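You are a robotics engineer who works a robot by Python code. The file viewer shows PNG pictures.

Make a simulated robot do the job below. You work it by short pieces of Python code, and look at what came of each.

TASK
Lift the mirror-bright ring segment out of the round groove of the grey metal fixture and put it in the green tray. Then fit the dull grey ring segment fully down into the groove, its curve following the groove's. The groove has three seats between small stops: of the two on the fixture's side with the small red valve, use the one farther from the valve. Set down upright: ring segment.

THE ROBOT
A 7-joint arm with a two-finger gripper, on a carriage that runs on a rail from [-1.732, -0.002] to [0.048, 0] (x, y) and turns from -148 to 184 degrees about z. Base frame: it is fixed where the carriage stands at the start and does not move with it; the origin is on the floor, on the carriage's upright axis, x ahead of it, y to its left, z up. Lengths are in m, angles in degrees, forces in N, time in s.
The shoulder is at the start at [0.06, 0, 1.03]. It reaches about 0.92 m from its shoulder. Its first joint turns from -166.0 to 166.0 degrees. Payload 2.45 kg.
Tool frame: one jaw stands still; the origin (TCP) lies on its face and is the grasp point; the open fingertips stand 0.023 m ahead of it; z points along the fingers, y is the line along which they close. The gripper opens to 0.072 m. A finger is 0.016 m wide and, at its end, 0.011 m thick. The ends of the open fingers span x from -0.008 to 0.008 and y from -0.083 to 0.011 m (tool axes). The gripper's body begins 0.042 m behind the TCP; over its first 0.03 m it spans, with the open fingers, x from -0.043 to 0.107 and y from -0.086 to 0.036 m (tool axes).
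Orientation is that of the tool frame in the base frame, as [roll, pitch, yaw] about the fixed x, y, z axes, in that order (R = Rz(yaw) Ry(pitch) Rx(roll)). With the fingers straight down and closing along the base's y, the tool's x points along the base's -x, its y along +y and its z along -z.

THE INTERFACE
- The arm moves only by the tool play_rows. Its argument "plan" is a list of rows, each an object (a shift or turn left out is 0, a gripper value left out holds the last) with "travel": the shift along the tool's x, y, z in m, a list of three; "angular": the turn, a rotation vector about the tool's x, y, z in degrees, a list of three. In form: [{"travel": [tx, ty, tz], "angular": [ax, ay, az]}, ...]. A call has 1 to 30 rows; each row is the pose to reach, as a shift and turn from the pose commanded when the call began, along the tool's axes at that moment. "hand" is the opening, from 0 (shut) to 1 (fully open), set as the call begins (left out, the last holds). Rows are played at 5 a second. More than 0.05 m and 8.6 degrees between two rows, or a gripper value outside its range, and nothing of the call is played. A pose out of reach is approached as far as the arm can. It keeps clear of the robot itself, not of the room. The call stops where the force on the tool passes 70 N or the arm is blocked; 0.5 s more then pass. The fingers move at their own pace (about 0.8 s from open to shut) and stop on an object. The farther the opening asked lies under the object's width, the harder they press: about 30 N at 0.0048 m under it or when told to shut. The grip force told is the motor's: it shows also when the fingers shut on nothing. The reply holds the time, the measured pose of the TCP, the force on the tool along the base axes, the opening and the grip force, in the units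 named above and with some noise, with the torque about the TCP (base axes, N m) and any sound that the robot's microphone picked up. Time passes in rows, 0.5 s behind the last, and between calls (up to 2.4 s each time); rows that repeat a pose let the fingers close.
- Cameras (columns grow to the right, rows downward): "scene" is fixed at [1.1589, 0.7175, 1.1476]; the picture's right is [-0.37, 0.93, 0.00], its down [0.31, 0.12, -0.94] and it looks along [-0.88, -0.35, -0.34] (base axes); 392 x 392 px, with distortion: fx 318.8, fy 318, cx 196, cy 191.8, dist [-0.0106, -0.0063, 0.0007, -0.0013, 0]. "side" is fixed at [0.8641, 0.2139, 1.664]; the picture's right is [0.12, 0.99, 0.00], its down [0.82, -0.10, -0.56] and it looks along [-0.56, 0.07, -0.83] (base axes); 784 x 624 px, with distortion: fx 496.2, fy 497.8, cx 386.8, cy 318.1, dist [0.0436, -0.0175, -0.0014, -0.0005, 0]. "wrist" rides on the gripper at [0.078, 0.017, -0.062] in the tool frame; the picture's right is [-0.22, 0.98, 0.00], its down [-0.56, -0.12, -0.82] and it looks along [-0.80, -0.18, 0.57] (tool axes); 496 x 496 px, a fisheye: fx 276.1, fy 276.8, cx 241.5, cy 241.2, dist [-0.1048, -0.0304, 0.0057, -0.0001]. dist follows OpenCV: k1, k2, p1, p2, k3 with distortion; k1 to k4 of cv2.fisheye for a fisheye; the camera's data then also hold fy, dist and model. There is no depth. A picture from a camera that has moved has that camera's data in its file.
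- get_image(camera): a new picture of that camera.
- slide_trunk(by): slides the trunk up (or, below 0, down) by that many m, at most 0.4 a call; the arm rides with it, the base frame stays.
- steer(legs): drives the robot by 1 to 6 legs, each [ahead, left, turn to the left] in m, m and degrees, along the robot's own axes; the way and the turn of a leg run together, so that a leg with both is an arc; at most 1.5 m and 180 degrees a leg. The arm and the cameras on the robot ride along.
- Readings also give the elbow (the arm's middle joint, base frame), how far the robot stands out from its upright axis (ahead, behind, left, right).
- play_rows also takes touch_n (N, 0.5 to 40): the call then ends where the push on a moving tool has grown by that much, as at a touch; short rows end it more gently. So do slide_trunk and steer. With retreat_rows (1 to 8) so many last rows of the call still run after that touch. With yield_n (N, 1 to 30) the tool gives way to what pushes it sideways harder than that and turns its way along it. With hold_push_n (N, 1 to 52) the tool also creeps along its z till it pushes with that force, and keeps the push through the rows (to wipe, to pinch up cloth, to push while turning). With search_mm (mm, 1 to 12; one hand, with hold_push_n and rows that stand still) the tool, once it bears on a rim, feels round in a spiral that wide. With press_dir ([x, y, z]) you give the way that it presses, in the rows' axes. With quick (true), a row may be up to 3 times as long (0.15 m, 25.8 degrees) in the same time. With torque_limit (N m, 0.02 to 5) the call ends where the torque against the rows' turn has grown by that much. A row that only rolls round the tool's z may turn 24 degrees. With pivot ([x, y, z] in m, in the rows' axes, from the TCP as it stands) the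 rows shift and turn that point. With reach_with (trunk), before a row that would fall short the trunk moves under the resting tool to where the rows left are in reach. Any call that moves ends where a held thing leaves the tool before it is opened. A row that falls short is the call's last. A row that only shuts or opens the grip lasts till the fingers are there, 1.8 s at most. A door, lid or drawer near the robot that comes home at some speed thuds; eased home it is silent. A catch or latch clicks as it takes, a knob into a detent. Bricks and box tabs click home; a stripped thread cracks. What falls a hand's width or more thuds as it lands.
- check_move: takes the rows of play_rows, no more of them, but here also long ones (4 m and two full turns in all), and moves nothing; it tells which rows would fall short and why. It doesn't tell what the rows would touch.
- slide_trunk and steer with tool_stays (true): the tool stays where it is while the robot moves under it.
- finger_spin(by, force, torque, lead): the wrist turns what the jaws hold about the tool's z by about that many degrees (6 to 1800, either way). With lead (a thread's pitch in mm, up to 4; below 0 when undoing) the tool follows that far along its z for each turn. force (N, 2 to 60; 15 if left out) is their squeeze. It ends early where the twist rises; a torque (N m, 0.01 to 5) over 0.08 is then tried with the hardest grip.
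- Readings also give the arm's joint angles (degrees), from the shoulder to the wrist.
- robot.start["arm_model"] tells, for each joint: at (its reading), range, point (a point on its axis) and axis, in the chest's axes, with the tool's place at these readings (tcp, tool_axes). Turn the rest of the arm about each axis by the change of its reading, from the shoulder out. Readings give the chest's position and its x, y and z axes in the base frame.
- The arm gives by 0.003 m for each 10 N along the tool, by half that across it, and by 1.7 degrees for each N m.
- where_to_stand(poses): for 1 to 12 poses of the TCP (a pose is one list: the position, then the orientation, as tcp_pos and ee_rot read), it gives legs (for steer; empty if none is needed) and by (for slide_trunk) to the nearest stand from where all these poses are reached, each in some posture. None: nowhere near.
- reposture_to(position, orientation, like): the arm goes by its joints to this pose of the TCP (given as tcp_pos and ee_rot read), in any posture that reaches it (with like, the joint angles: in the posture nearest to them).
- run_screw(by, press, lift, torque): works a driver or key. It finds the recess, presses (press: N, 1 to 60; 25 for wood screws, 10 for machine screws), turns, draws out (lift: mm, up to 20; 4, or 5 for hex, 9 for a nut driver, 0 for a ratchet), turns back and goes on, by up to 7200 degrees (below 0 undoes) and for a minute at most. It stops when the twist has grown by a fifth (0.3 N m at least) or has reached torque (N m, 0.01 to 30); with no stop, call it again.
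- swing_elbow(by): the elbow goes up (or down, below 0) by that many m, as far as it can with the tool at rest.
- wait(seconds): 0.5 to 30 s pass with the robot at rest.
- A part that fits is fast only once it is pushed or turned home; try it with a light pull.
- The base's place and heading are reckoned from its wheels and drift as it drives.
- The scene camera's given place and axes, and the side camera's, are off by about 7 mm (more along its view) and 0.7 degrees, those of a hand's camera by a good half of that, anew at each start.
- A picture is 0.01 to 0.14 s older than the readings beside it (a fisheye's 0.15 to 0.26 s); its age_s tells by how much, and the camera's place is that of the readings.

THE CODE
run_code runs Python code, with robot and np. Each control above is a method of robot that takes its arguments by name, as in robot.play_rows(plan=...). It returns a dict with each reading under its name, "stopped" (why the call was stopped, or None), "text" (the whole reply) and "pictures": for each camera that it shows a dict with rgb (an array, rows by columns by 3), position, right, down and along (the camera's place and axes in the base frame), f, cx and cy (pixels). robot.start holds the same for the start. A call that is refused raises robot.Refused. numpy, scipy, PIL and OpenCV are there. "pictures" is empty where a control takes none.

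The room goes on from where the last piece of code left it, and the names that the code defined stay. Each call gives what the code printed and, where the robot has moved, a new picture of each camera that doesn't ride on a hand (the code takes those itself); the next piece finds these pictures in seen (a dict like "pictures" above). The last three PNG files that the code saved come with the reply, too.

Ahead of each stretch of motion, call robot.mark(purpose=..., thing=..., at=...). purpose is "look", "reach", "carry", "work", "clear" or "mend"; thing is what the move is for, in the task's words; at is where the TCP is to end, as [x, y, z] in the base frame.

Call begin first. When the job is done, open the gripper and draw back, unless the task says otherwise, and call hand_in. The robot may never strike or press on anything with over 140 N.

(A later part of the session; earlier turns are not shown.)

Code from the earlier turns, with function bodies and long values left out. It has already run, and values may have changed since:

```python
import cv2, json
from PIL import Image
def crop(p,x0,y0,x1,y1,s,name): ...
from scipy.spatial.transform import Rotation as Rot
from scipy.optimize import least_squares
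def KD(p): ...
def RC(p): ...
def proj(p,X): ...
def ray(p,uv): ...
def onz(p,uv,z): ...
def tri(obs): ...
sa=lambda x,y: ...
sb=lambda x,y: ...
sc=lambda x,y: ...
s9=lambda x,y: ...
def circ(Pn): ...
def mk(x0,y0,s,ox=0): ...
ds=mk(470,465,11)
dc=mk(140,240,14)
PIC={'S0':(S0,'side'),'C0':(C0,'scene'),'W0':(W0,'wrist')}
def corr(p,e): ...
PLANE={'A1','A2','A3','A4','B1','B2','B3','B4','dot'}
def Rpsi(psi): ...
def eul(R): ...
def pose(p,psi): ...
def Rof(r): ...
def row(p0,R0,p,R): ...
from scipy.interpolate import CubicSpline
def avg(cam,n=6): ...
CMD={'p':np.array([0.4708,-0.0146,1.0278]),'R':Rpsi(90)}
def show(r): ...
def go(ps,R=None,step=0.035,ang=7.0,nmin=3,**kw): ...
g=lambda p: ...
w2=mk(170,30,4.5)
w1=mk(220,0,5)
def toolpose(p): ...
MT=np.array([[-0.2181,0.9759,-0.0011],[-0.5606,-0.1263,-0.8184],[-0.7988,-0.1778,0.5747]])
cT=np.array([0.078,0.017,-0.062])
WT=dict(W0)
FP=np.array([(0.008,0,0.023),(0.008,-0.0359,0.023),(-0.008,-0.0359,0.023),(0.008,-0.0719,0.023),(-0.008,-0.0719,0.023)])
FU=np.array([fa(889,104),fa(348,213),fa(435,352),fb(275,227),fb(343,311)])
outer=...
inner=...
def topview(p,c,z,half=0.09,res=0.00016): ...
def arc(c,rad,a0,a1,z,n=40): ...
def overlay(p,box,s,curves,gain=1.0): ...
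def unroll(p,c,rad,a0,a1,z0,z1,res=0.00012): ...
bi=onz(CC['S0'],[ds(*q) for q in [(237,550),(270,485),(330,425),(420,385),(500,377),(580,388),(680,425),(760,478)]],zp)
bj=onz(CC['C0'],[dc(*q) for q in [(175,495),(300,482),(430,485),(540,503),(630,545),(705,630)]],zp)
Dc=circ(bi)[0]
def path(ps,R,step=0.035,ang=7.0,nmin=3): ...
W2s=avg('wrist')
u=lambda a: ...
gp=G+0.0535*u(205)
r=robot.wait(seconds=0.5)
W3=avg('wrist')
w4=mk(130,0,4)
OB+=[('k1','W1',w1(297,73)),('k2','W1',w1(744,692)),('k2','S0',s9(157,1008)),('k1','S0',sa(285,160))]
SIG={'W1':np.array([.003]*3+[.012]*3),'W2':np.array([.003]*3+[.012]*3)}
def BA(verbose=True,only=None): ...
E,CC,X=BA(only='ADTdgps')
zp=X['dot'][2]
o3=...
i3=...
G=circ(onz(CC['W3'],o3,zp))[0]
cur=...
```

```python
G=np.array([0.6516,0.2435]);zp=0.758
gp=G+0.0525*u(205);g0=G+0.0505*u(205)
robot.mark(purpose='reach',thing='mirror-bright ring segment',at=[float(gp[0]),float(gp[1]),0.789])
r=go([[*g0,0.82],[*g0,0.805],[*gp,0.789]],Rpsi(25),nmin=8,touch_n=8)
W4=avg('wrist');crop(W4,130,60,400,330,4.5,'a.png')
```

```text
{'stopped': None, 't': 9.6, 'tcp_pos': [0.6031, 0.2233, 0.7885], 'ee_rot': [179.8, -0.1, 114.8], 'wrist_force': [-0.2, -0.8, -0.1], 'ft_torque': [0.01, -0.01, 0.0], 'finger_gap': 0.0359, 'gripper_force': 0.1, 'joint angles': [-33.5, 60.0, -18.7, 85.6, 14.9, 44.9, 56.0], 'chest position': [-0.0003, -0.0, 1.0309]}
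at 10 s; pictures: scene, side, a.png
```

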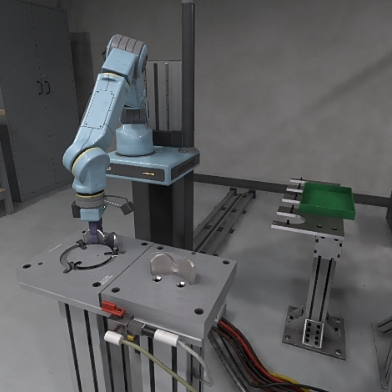

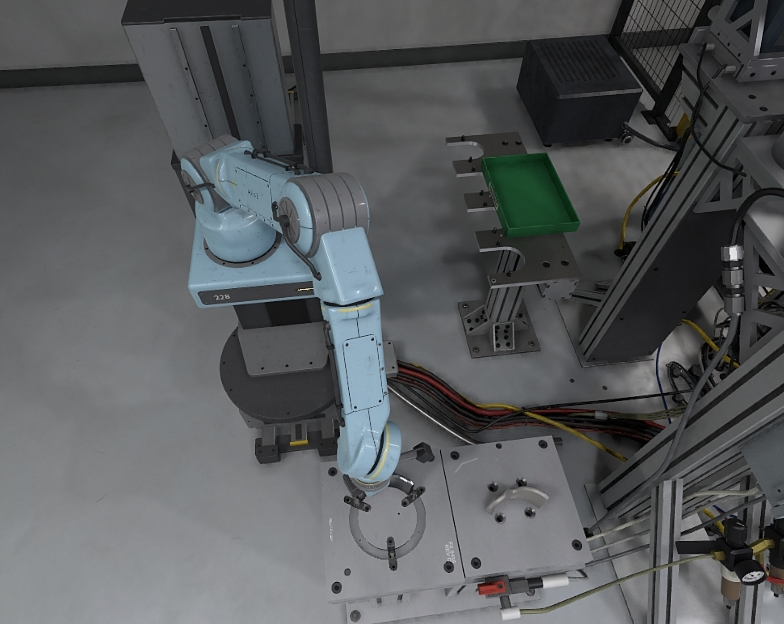

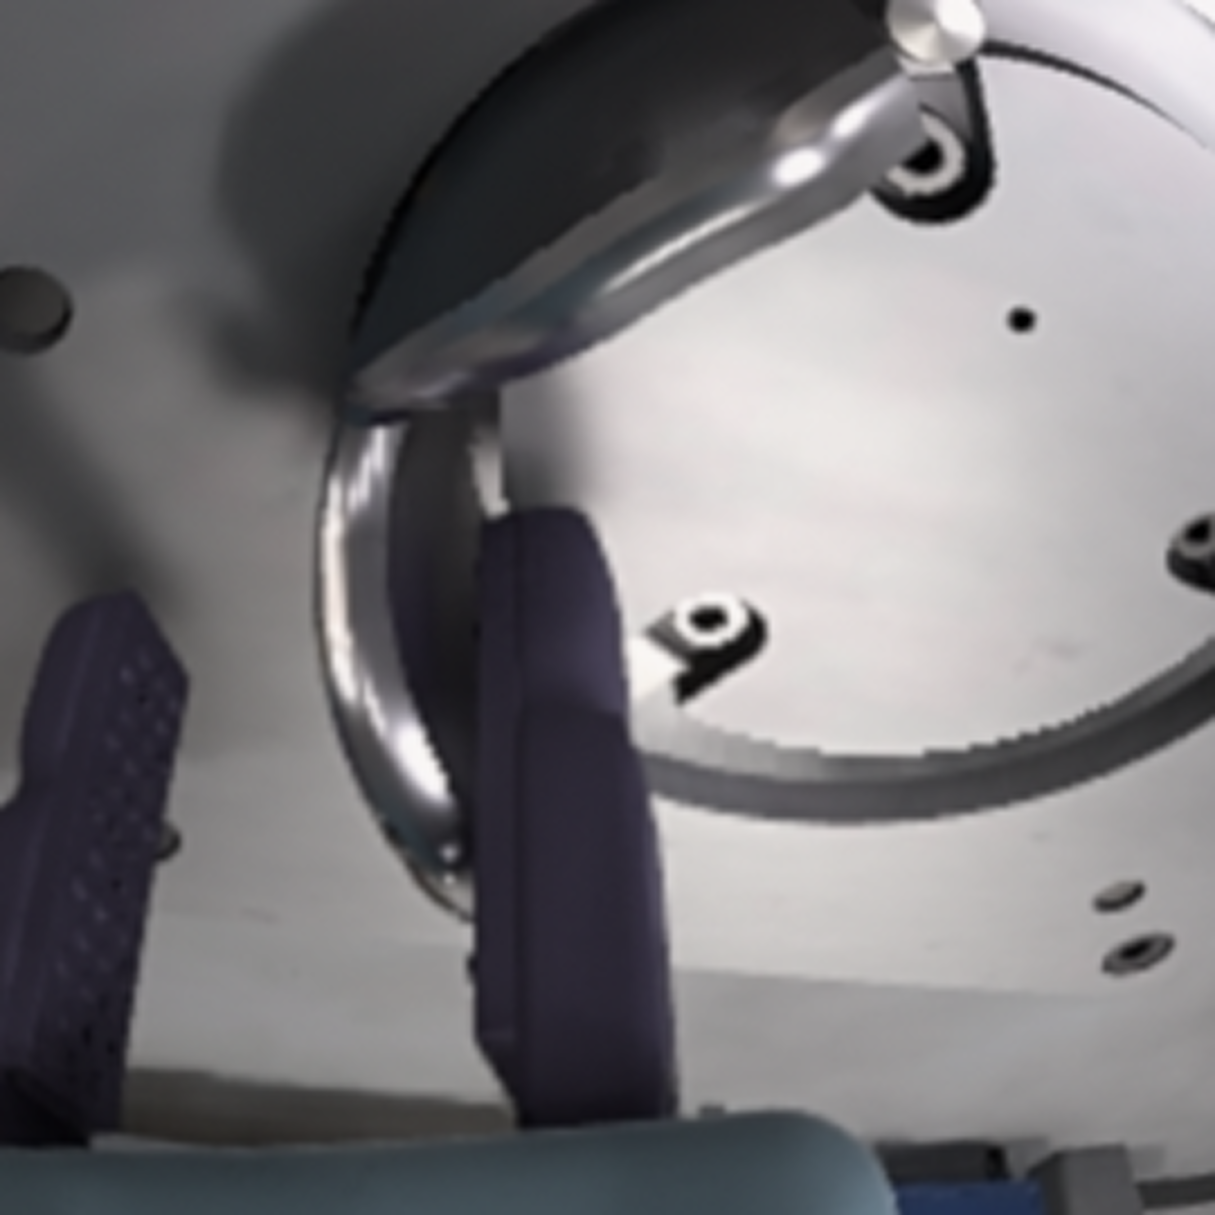

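```python
gp=G+0.0535*u(205)
r=go([*gp,0.789],nmin=5,hand=0.0)
W5=avg('wrist');crop(W5,130,0,470,300,4,'a.png');print(r['text'])
```

```text
{'stopped': None, 't': 11.3, 'tcp_pos': [0.6029, 0.2223, 0.7894], 'ee_rot': [179.7, -0.1, 114.9], 'wrist_force': [2.1, 0.3, -0.5], 'ft_torque': [0.11, -0.11, 0.0], 'finger_gap': 0.0124, 'gripper_force': 30.0, 'joint angles': [-33.5, 59.8, -18.6, 86.1, 15.2, 44.3, 56.0], 'chest position': [-0.0003, -0.0, 1.0309]}
t: 11.3
tcp_pos: [0.6029, 0.2223, 0.7894]
ee_rot: [179.7, -0.1, 114.9]
wrist_force: [2.1, 0.3, -0.5]
ft_torque: [0.11, -0.11, 0.0]
finger_gap: 0.0124
gripper_force: 30.0
joint angles: [-33.5, 59.8, -18.6, 86.1, 15.2, 44.3, 56.0]
elbow: [0.3729, 0.1948, 1.2019]
joints allow a turn about the tool's z of: [160.0, -280.0]
trunk travel left (down, up): [-0.513, 0.077]
robot x, y, heading: [-0.0035, -0.0007, -0.2]
stands out: [0.656, 1.942, 0.327, 0.219]
chest position: [-0.0003, -0.0, 1.0309]
chest axes: [[1.0, 0.0, 0.0], [0.0, 1.0, 0.0], [0.0, 0.0, 1.0]]
at 11 s; pictures: scene, side, a.png
```

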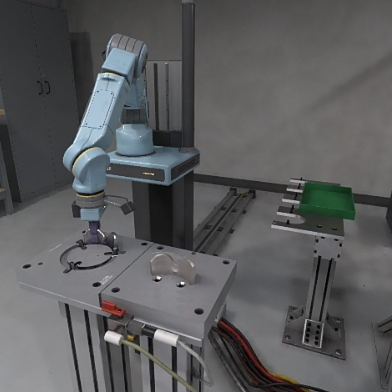

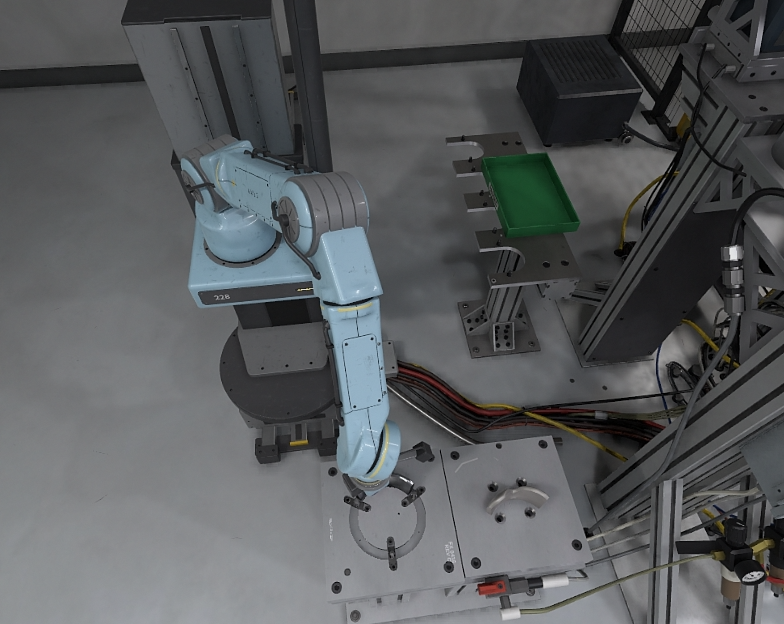

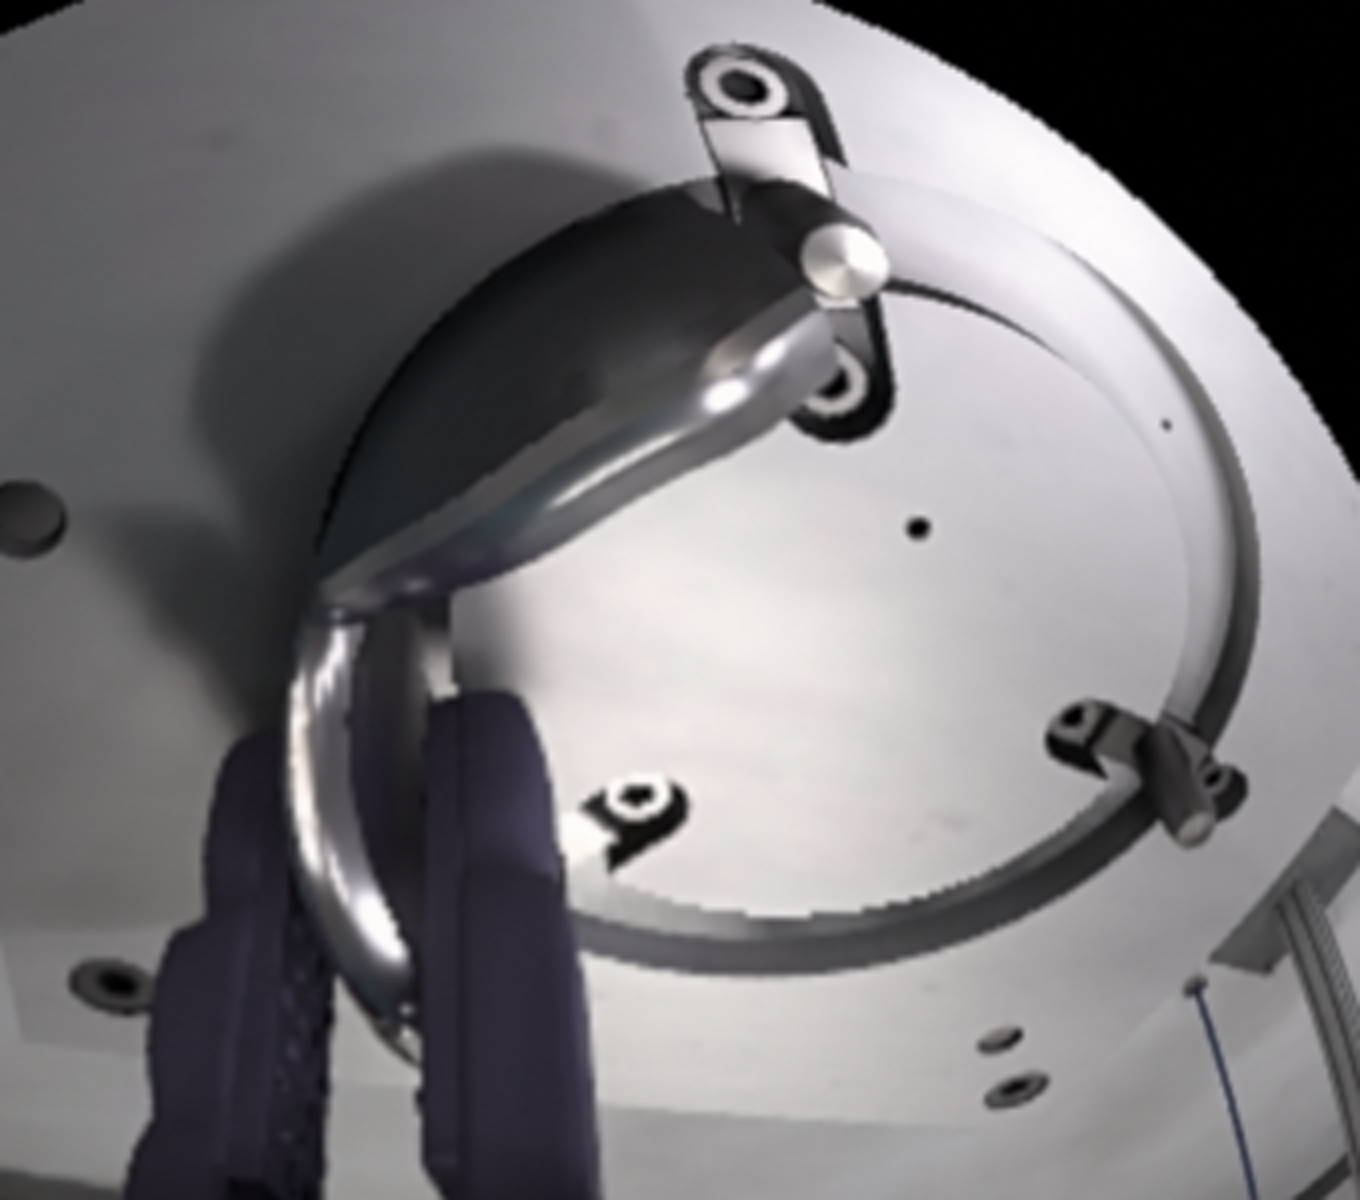

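```python
robot.mark(purpose='carry',thing='mirror-bright ring segment',at=[float(gp[0]),float(gp[1]),0.86])
r=go([*gp,0.86],nmin=9)
r=robot.wait(seconds=0.5);show(r)
W6=avg('wrist');crop(W6,130,0,470,300,4,'a.png')
crop(avg('scene'),40,150,160,290,8,'b.png')
for h in (80,):
    print(robot.where_to_stand(poses=[pose([-0.12,0.72,0.70],115),pose([-0.12,0.72,0.78],115)])['text'])
```

```text
{'stopped': None, 't': 13.2, 'tcp_pos': [0.6031, 0.2219, 0.8597], 'ee_rot': [179.9, 0.0, 114.9], 'wrist_force': [-0.7, 0.6, -3.2], 'ft_torque': [-0.08, 0.04, -0.03], 'finger_gap': 0.0124, 'gripper_force': 29.6, 'joint angles': [-35.0, 52.9, -21.2, 86.7, 10.4, 52.3, 55.6], 'chest position': [-0.0002, -0.0, 1.0309]}
{'stopped': None, 't': 13.7, 'tcp_pos': [0.6031, 0.2219, 0.8596], 'ee_rot': [179.9, 0.0, 114.9], 'wrist_force': [0.9, -0.1, -2.2], 'ft_torque': [-0.05, 0.01, -0.01], 'finger_gap': 0.0124, 'gripper_force': 29.3, 'joint angles': [-35.0, 52.9, -21.2, 86.7, 10.4, 52.3, 55.6], 'chest position': [-0.0002, 0.0001, 1.0309]}
legs: [[-0.0759, -0.0001, 0.0], [0.0, 0.0, 60.0]]
by: -0.1
at 14 s; pictures: scene, side, a.png, b.png
```

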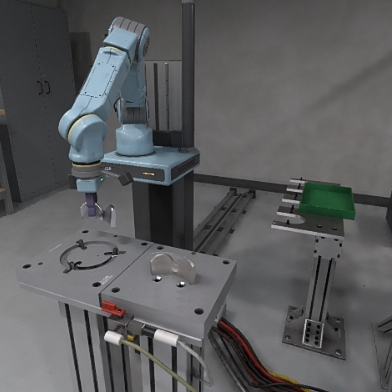

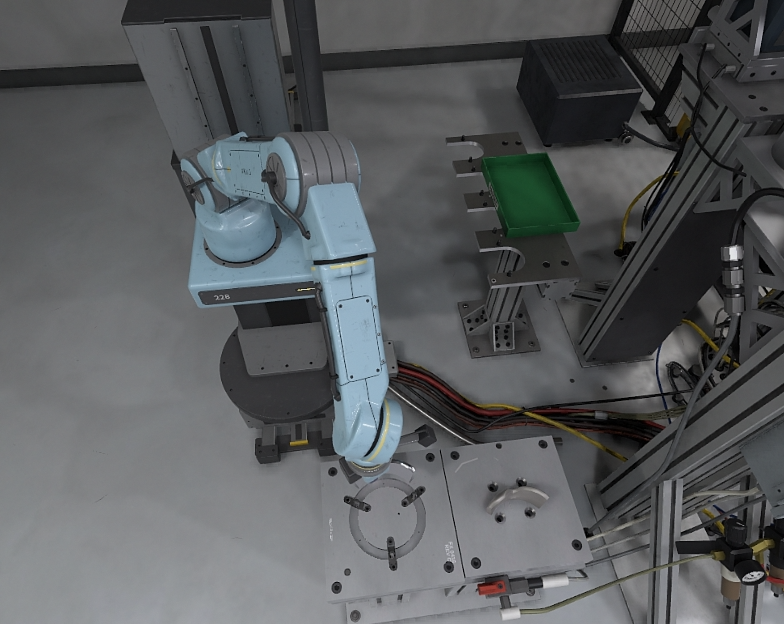

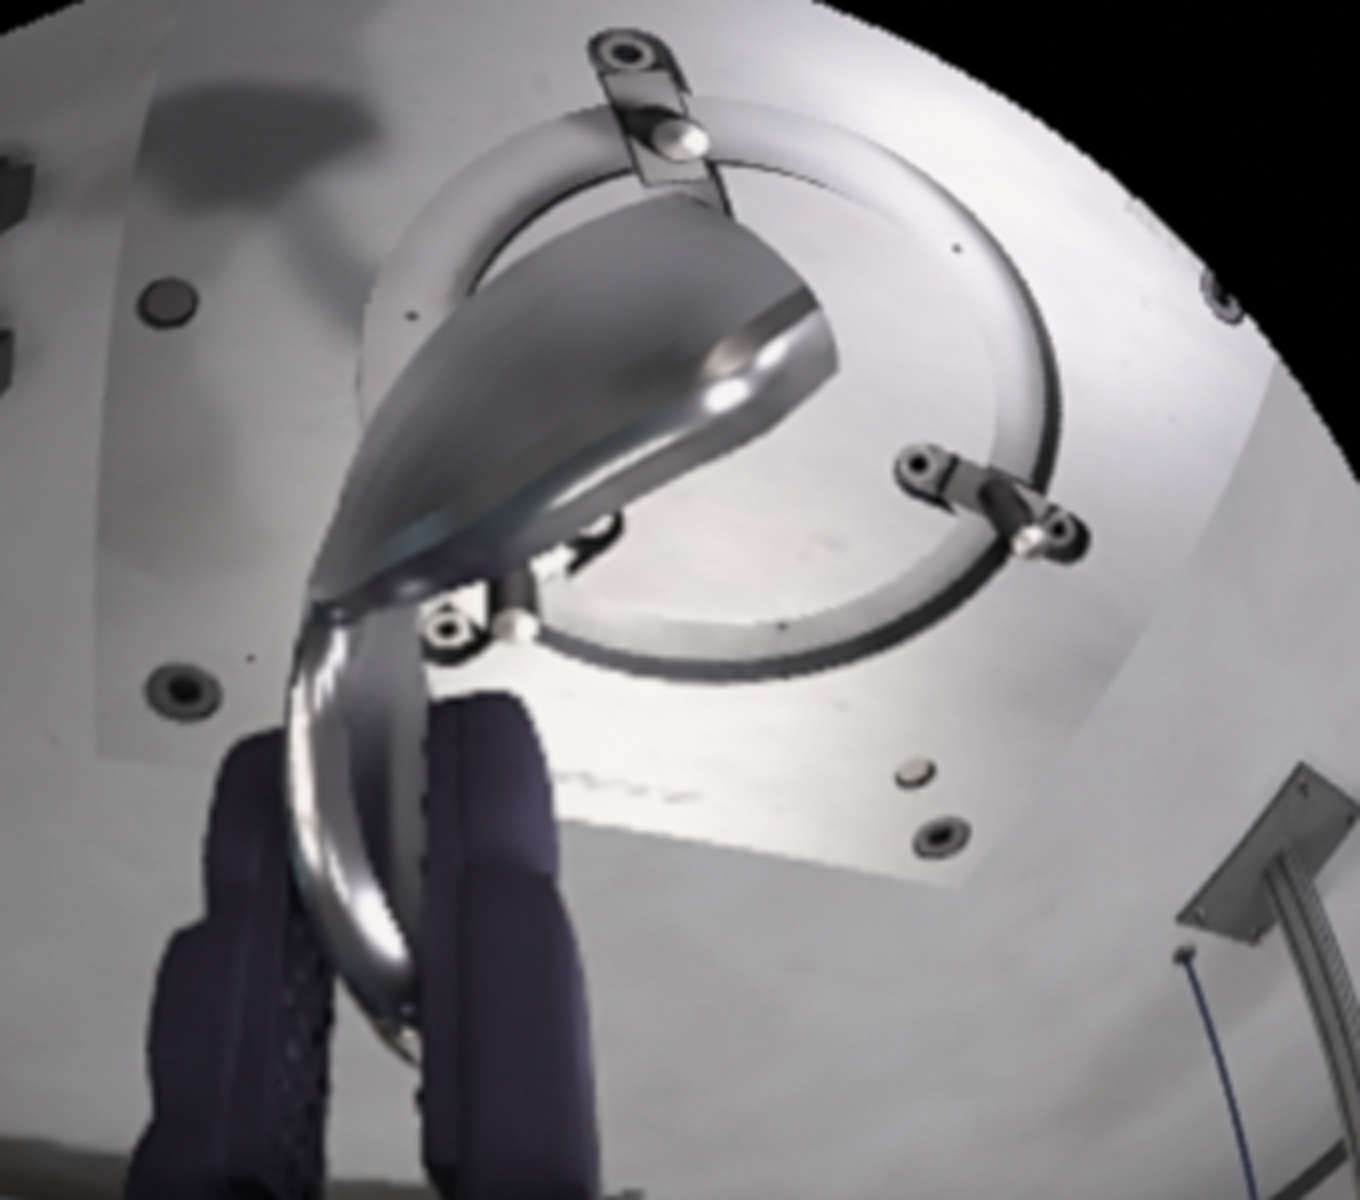

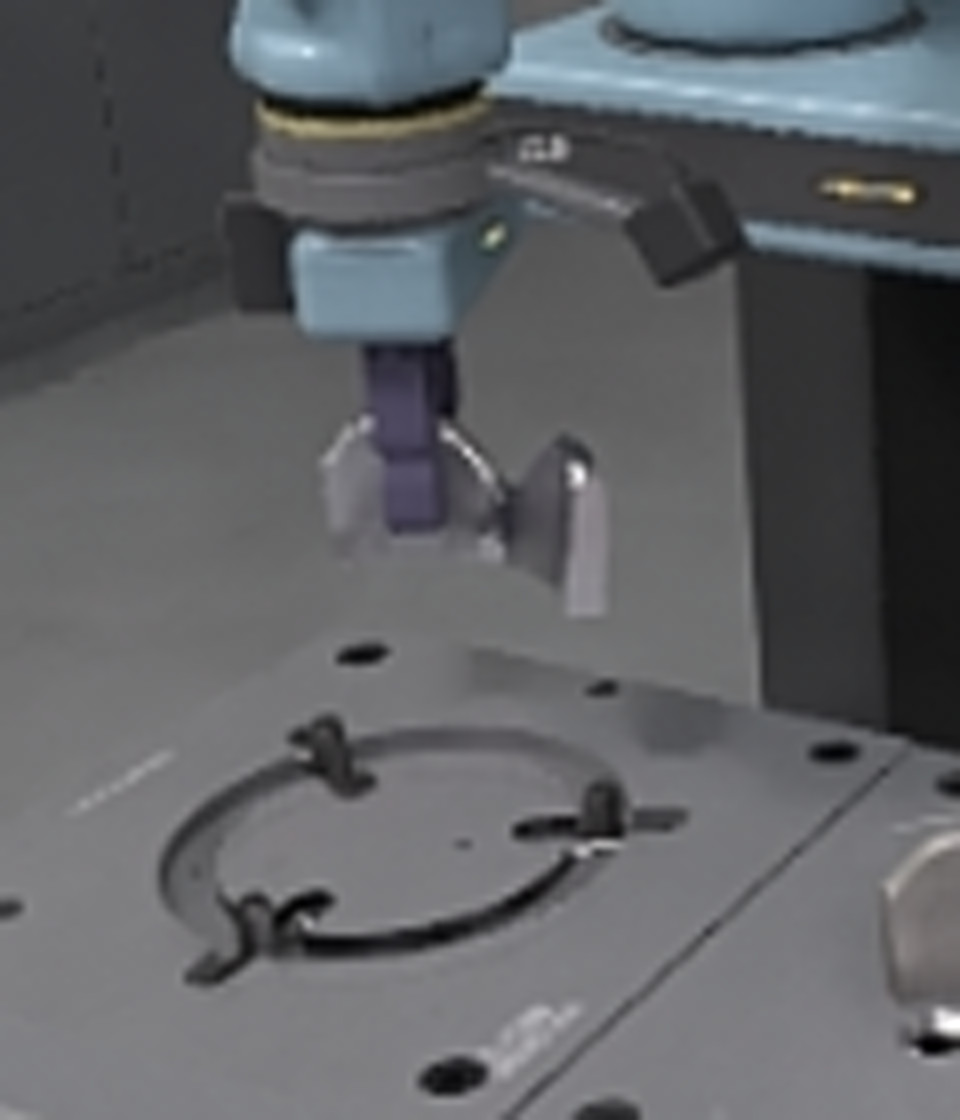

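```python
robot.mark(purpose='carry',thing='mirror-bright ring segment',at=[-0.125,0.73,0.70])
r=robot.steer(legs=[[0,0,78]]);print(r['text'])
def sync():
    p=robot.get_image(camera='wrist')['pictures']['wrist'];U,_,V=np.linalg.svd(MT);R=RC(p).T@(U@V);pos=p['position']-R@cT
    CMD['p']=pos;CMD['R']=Rpsi(np.degrees(np.arctan2(R[1,1],R[0,1])));print('sync',pos,eul(R))
sync()
print(robot.check_move(plan=[row(CMD['p'],CMD['R'],[-0.125,0.73,z],Rpsi(115)) for z in (0.76,0.69)])['text'])
```

```text
t: 17.5
tcp_pos: [-0.0854, 0.6372, 0.8587]
ee_rot: [180.0, 0.1, -167.6]
wrist_force: [0.1, 0.0, -3.3]
ft_torque: [-0.03, -0.04, 0.01]
finger_gap: 0.0124
gripper_force: 29.5
joint angles: [-35.0, 52.9, -21.2, 86.7, 10.4, 52.3, 55.6]
elbow: [-0.1068, 0.3853, 1.2471]
trunk travel left (down, up): [-0.513, 0.077]
robot x, y, heading: [-0.0026, -0.0032, 77.4]
stands out: [0.657, 0.54, 1.922, 0.279]
chest position: [-0.0003, 0.0002, 1.0309]
chest axes: [[0.2159, 0.9764, -0.0002], [-0.9764, 0.2159, 0.0], [0.0, 0.0002, 1.0]]
sync [-0.0846  0.6378  0.8605] [ 179.9221    0.1226 -167.6079]
every row is in reach
at 18 s; pictures: scene, side
```

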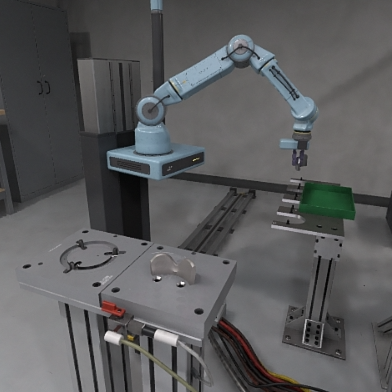

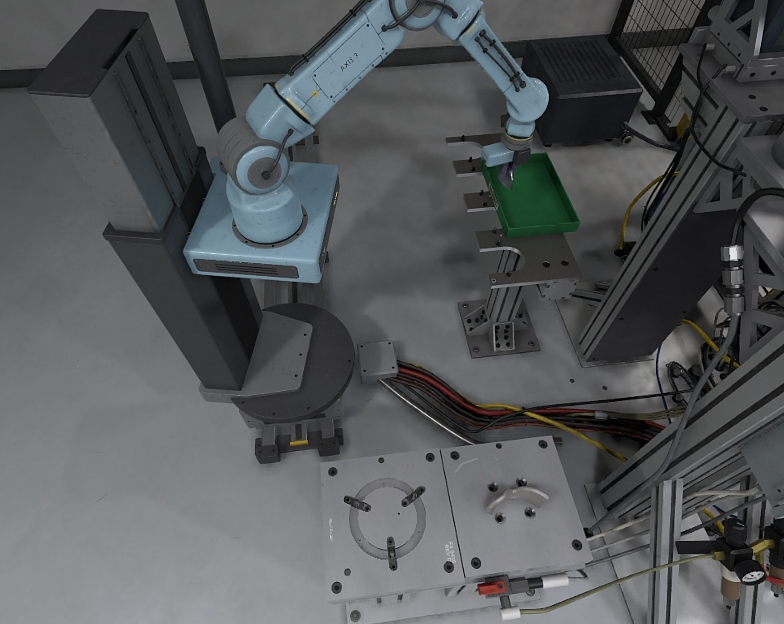

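```python
r=go([[-0.117,0.715,0.80],[-0.125,0.732,0.755],[-0.125,0.732,0.722]],Rpsi(112),nmin=10)
r=go([-0.125,0.732,0.690],nmin=16,touch_n=3)
W7=avg('wrist');crop(W7,0,0,496,496,2,'a.png')
crop(avg('scene'),270,140,370,240,9,'b.png')
```

```text
{'stopped': None, 't': 20.0, 'tcp_pos': [-0.126, 0.7317, 0.7216], 'ee_rot': [-180.0, -0.2, -158.0], 'wrist_force': [-0.5, 0.3, -3.5], 'ft_torque': [0.01, -0.06, 0.02], 'finger_gap': 0.0124, 'gripper_force': 29.7, 'joint angles': [-30.8, 80.1, -18.3, 48.2, 5.3, 63.7, 52.2], 'chest position': [-0.0003, 0.0002, 1.0309]}
t: 22.7
tcp_pos: [-0.1273, 0.7319, 0.7008]
ee_rot: [179.9, -0.2, -158.0]
wrist_force: [0.3, 0.0, -2.4]
ft_torque: [0.03, -0.01, -0.01]
finger_gap: 0.0124
gripper_force: 30.1
joint angles: [-30.4, 82.7, -18.1, 46.0, 5.7, 63.1, 52.7]
elbow: [-0.1009, 0.451, 1.0446]
joints allow a turn about the tool's z of: [140.0, -250.0]
trunk travel left (down, up): [-0.513, 0.077]
robot x, y, heading: [-0.0026, -0.0032, 77.5]
stands out: [0.743, 0.539, 1.922, 0.279]
chest position: [-0.0003, 0.0002, 1.0309]
chest axes: [[0.2156, 0.9765, -0.0001], [-0.9765, 0.2156, -0.0001], [0.0, 0.0001, 1.0]]
stopped in row 11: the force on the tool changed by as much as was asked; the commanded pose now lies on the row's line, as far along as the tool got
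{'stopped': "stopped in row 11: the force on the tool changed by as much as was asked; the commanded pose now lies on the row's line, as far along as the tool got", 't': 22.7, 'tcp_pos': [-0.1273, 0.7319, 0.7008], 'ee_rot': [179.9, -0.2, -158.0], 'wrist_force': [0.3, 0.0, -2.4], 'ft_torque': [0.03, -0.01, -0.01], 'finger_gap': 0.0124, 'gripper_force': 30.1, 'joint angles': [-30.4, 82.7, -18.1, 46.0, 5.7, 63.1, 52.7], 'chest position': [-0.0003, 0.0002, 1.0309]}
at 23 s; pictures: scene, side, a.png, b.png
```

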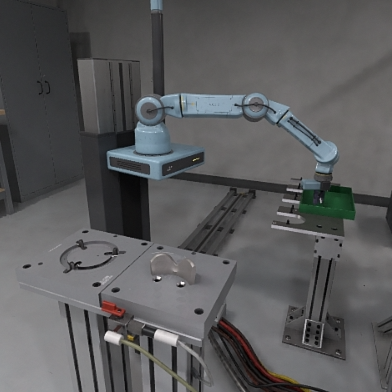

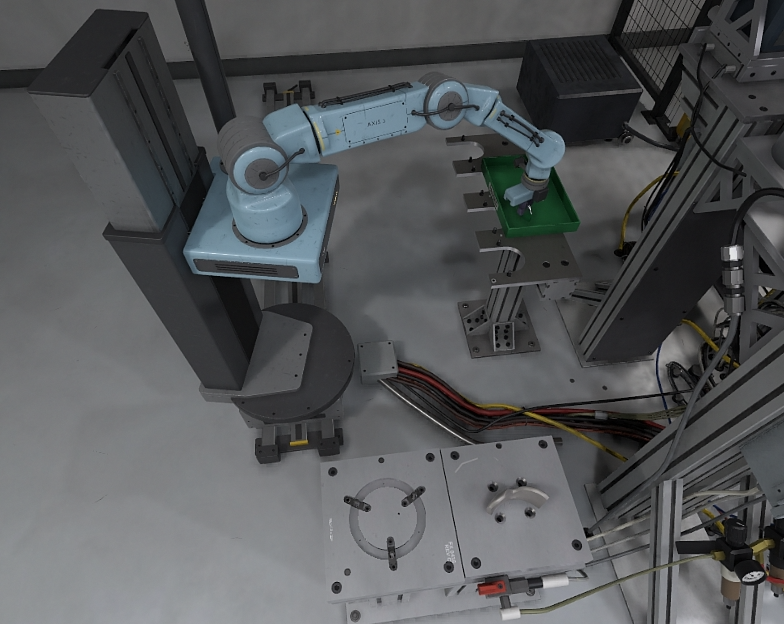

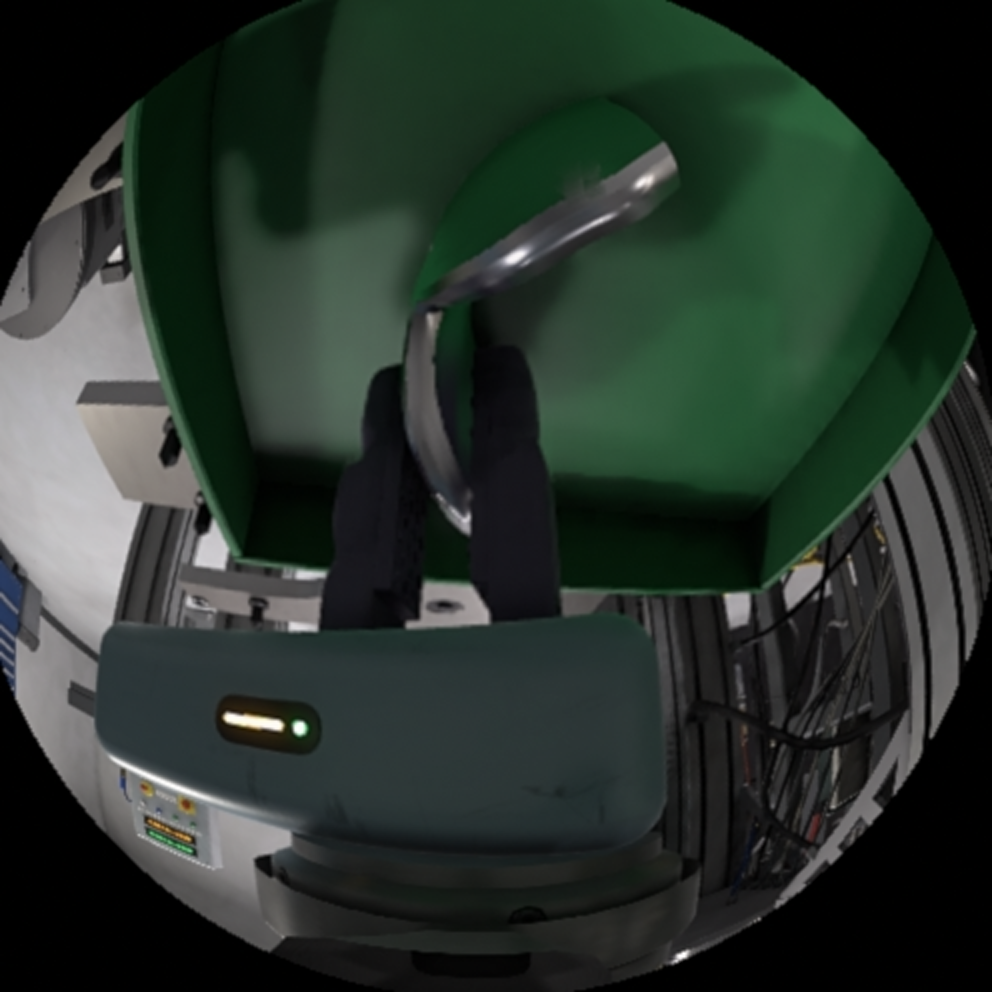

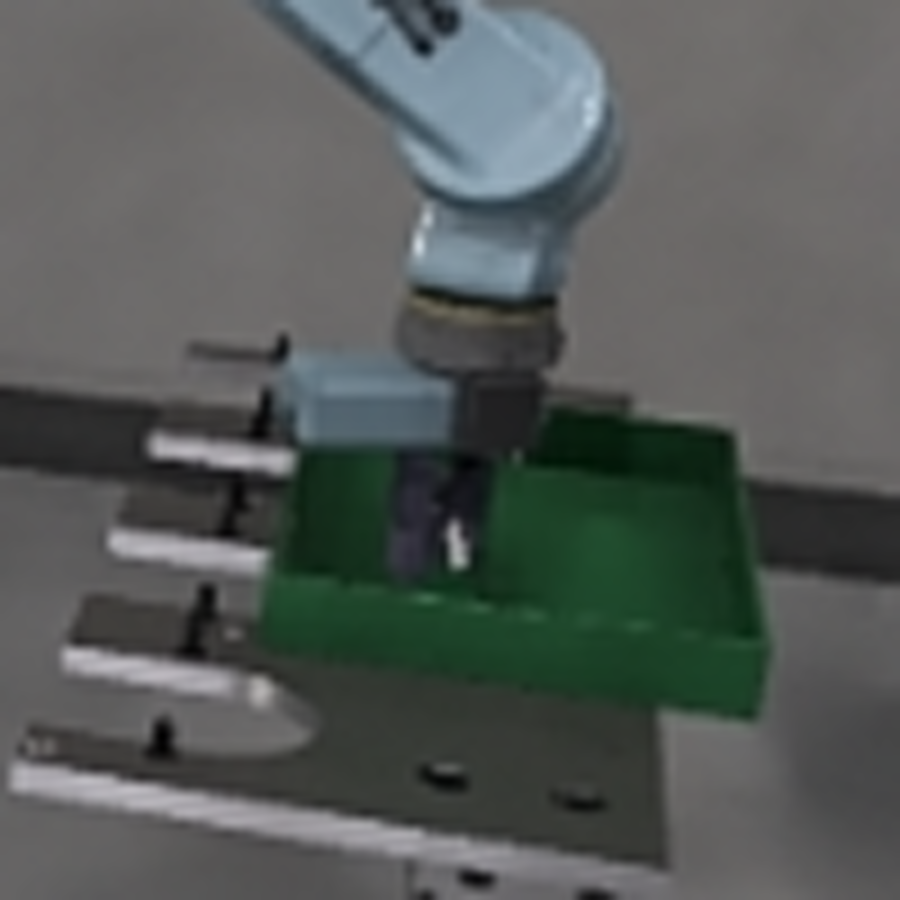

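```python
r=robot.play_rows(plan=[{'travel':[0,0,0.001]}]*3);print(r['text']);sync()
```

```text
t: 23.4
tcp_pos: [-0.1269, 0.7314, 0.7007]
ee_rot: [179.8, -0.2, -158.0]
wrist_force: [0.3, 0.9, -1.1]
mean force: [-0.2, 0.52, -1.28]
ft_torque: [0.09, -0.01, 0.01]
finger_gap: 0.0124
gripper_force: 29.9
joint angles: [-30.5, 82.6, -18.0, 46.5, 5.9, 62.5, 52.7]
elbow: [-0.1053, 0.4512, 1.0467]
joints allow a turn about the tool's z of: [140.0, -250.0]
trunk travel left (down, up): [-0.513, 0.077]
robot x, y, heading: [-0.0026, -0.0032, 77.4]
stands out: [0.742, 0.539, 1.922, 0.279]
chest position: [-0.0003, 0.0001, 1.0309]
chest axes: [[0.2156, 0.9765, -0.0001], [-0.9765, 0.2156, 0.0], [0.0, 0.0001, 1.0]]
sync [-0.1256  0.7326  0.7008] [ 179.9254   -0.154  -157.913 ]
at 23 s; pictures: scene, side
```

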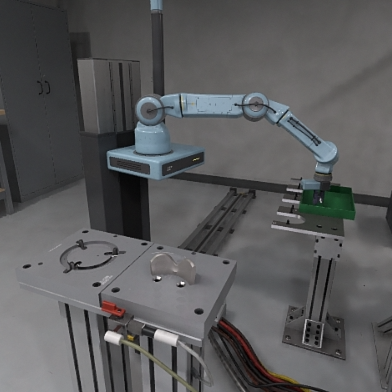

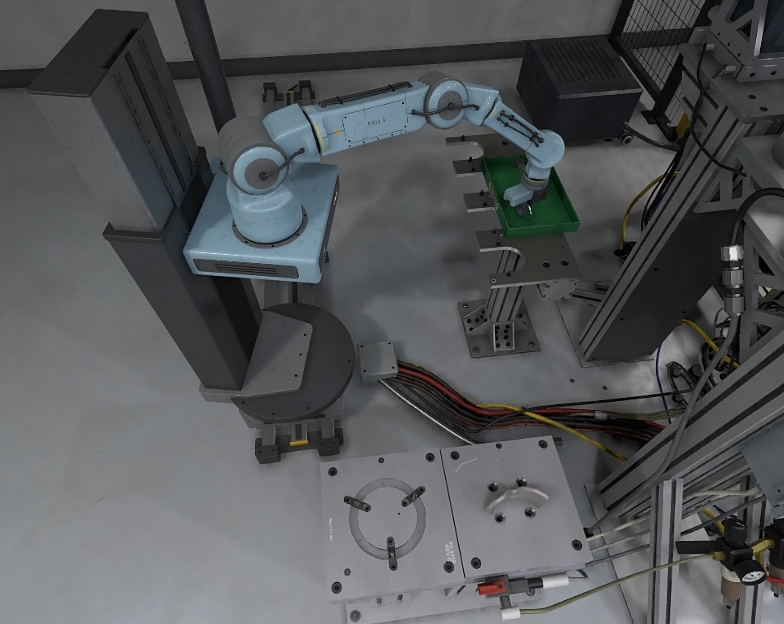

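```python
robot.mark(purpose='clear',thing='mirror-bright ring segment',at=[-0.07,0.70,0.88])
p=CMD['p'].copy();off=np.r_[0.003*u(112),0]
r=robot.play_rows(plan=[{'travel':[0,0,0]}]*2,hand=0.5);show(r)
r=go([p+off+[0,0,0.008],p+off+[0,0,0.03],p+off+[0,0,0.06],[-0.07,0.70,0.88]],Rpsi(95),nmin=12)
crop(avg('scene'),270,140,370,240,8,'b.png');crop(avg('side'),450,130,600,260,6,'a.png')
```

```text
{'stopped': None, 't': 24.4, 'tcp_pos': [-0.1258, 0.7302, 0.6993], 'ee_rot': [179.8, 0.4, -158.0], 'wrist_force': [0.2, -0.1, 0.8], 'ft_torque': [0.02, -0.01, 0.0], 'finger_gap': 0.0362, 'gripper_force': 0.2, 'joint angles': [-30.7, 82.7, -18.3, 46.5, 5.7, 62.3, 53.1], 'chest position': [-0.0003, 0.0001, 1.0309]}
{'stopped': None, 't': 27.2, 'tcp_pos': [-0.0706, 0.698, 0.8795], 'ee_rot': [-179.9, 0.0, -175.0], 'wrist_force': [-0.4, 0.0, -0.3], 'ft_torque': [-0.02, 0.06, 0.01], 'finger_gap': 0.0362, 'gripper_force': 0.1, 'joint angles': [-31.6, 58.9, -23.5, 69.0, 5.9, 66.7, 59.5], 'chest position': [-0.0003, -0.0, 1.0309]}
at 27 s; pictures: scene, side, b.png, a.png
```

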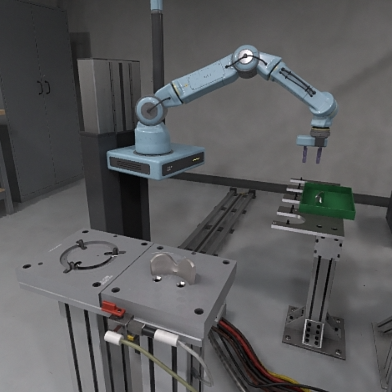

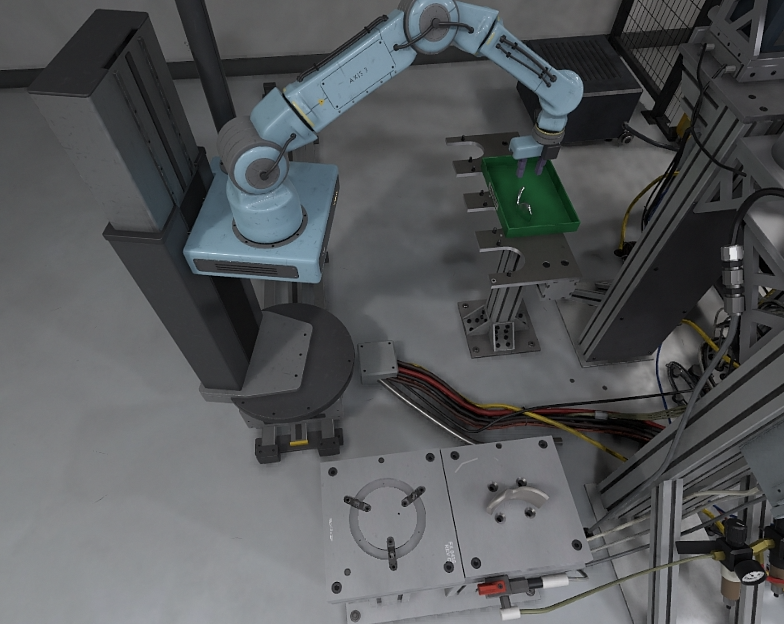

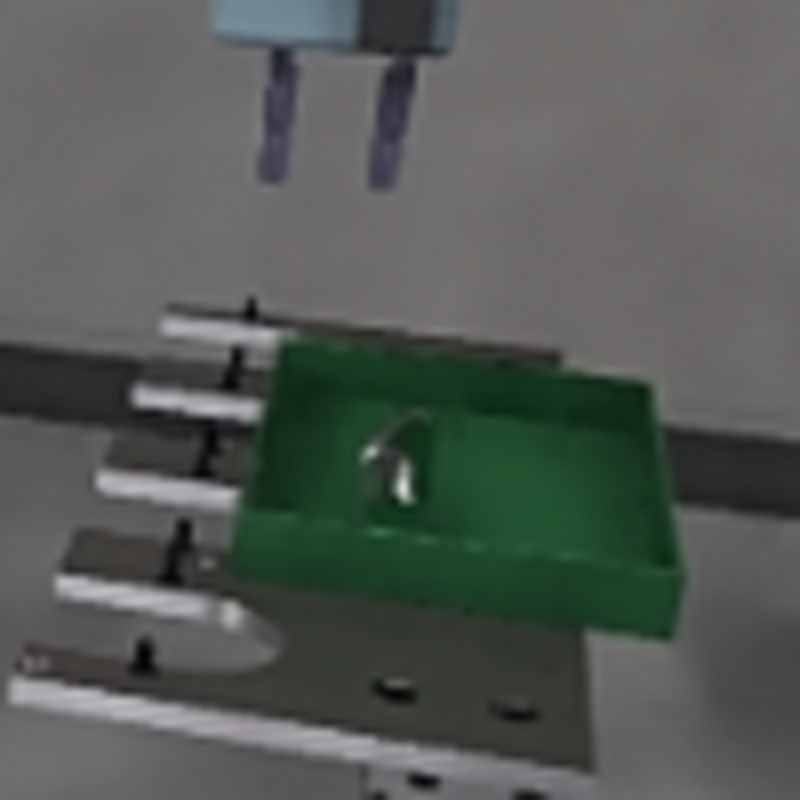

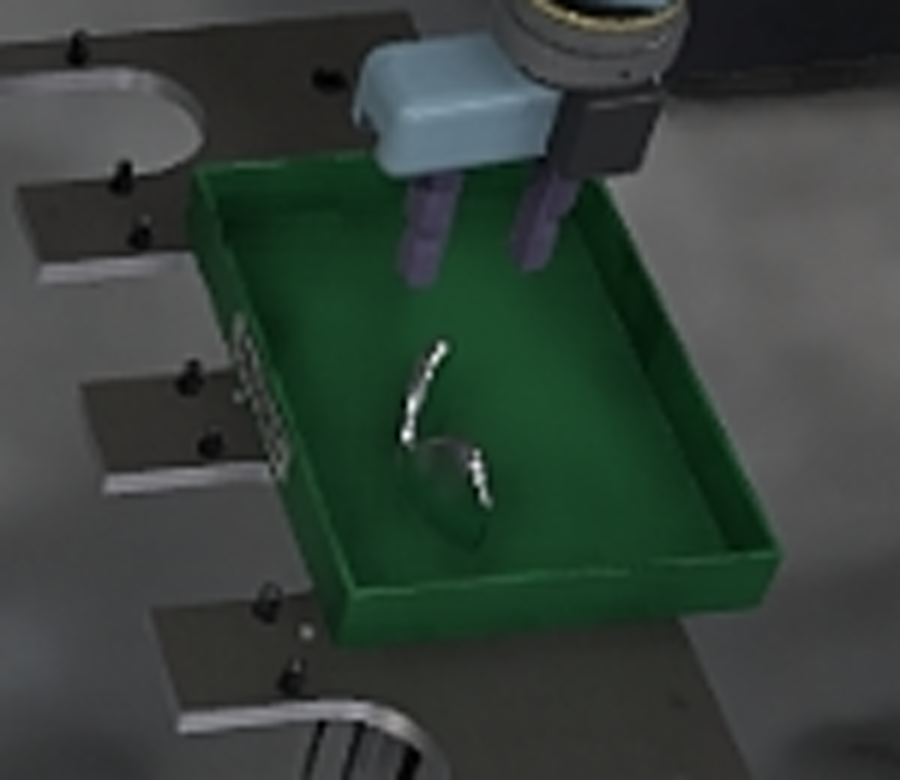

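```python
robot.mark(purpose='reach',thing='dull grey ring segment',at=[0.655,0.44,0.796])
r=robot.steer(legs=[[0,0,-47.5],[0.045*np.cos(np.radians(30)),-0.045*np.sin(np.radians(30)),0]]);print(r['text'])
sync()
V0=avg('wrist');crop(V0,0,0,496,496,2.4,'a.png')
bi=onz(CC['S0'],[ds(*q) for q in [(237,550),(270,485),(330,425),(420,385),(500,377),(580,388),(680,425),(760,478)]],zp)
bj=onz(CC['C0'],[dc(*q) for q in [(175,495),(300,482),(430,485),(540,503),(630,545),(705,630)]],zp)
print(circ(bi),circ(bj),circ(np.r_[bi,bj]));print(bi)
```

```text
t: 30.5
tcp_pos: [0.511, 0.5251, 0.8782]
ee_rot: [-179.8, -0.1, 137.6]
wrist_force: [-0.7, -0.6, -0.2]
ft_torque: [0.02, -0.03, -0.02]
finger_gap: 0.0362
gripper_force: 0.1
joint angles: [-31.6, 58.9, -23.5, 69.3, 6.0, 66.5, 59.5]
elbow: [0.2805, 0.3449, 1.2094]
trunk travel left (down, up): [-0.513, 0.077]
robot x, y, heading: [0.0464, 0.0022, 29.9]
stands out: [0.719, 1.779, 1.102, 0.22]
chest position: [0.0449, 0.0014, 1.0307]
chest axes: [[0.8644, 0.5028, -0.0002], [-0.5028, 0.8644, -0.0001], [0.0001, 0.0002, 1.0]]
sync [0.511  0.5262 0.8791] [-179.7775    0.0056  137.5583]
(array([0.7022, 0.463 ]), np.float64(0.05316529141560295)) (array([0.7079, 0.4638]), np.float64(0.05797142323926076)) (array([0.7046, 0.4633]), np.float64(0.05515351337925175))
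[[0.67   0.4212 0.758 ]
 [0.6612 0.4287 0.758 ]
 [0.6536 0.4404 0.758 ]
 [0.6493 0.4561 0.758 ]
 [0.6496 0.469  0.758 ]
 [0.6527 0.481  0.758 ]
 [0.66   0.4951 0.758 ]
 [0.6692 0.5052 0.758 ]]
at 30 s; pictures: scene, side, a.png
```

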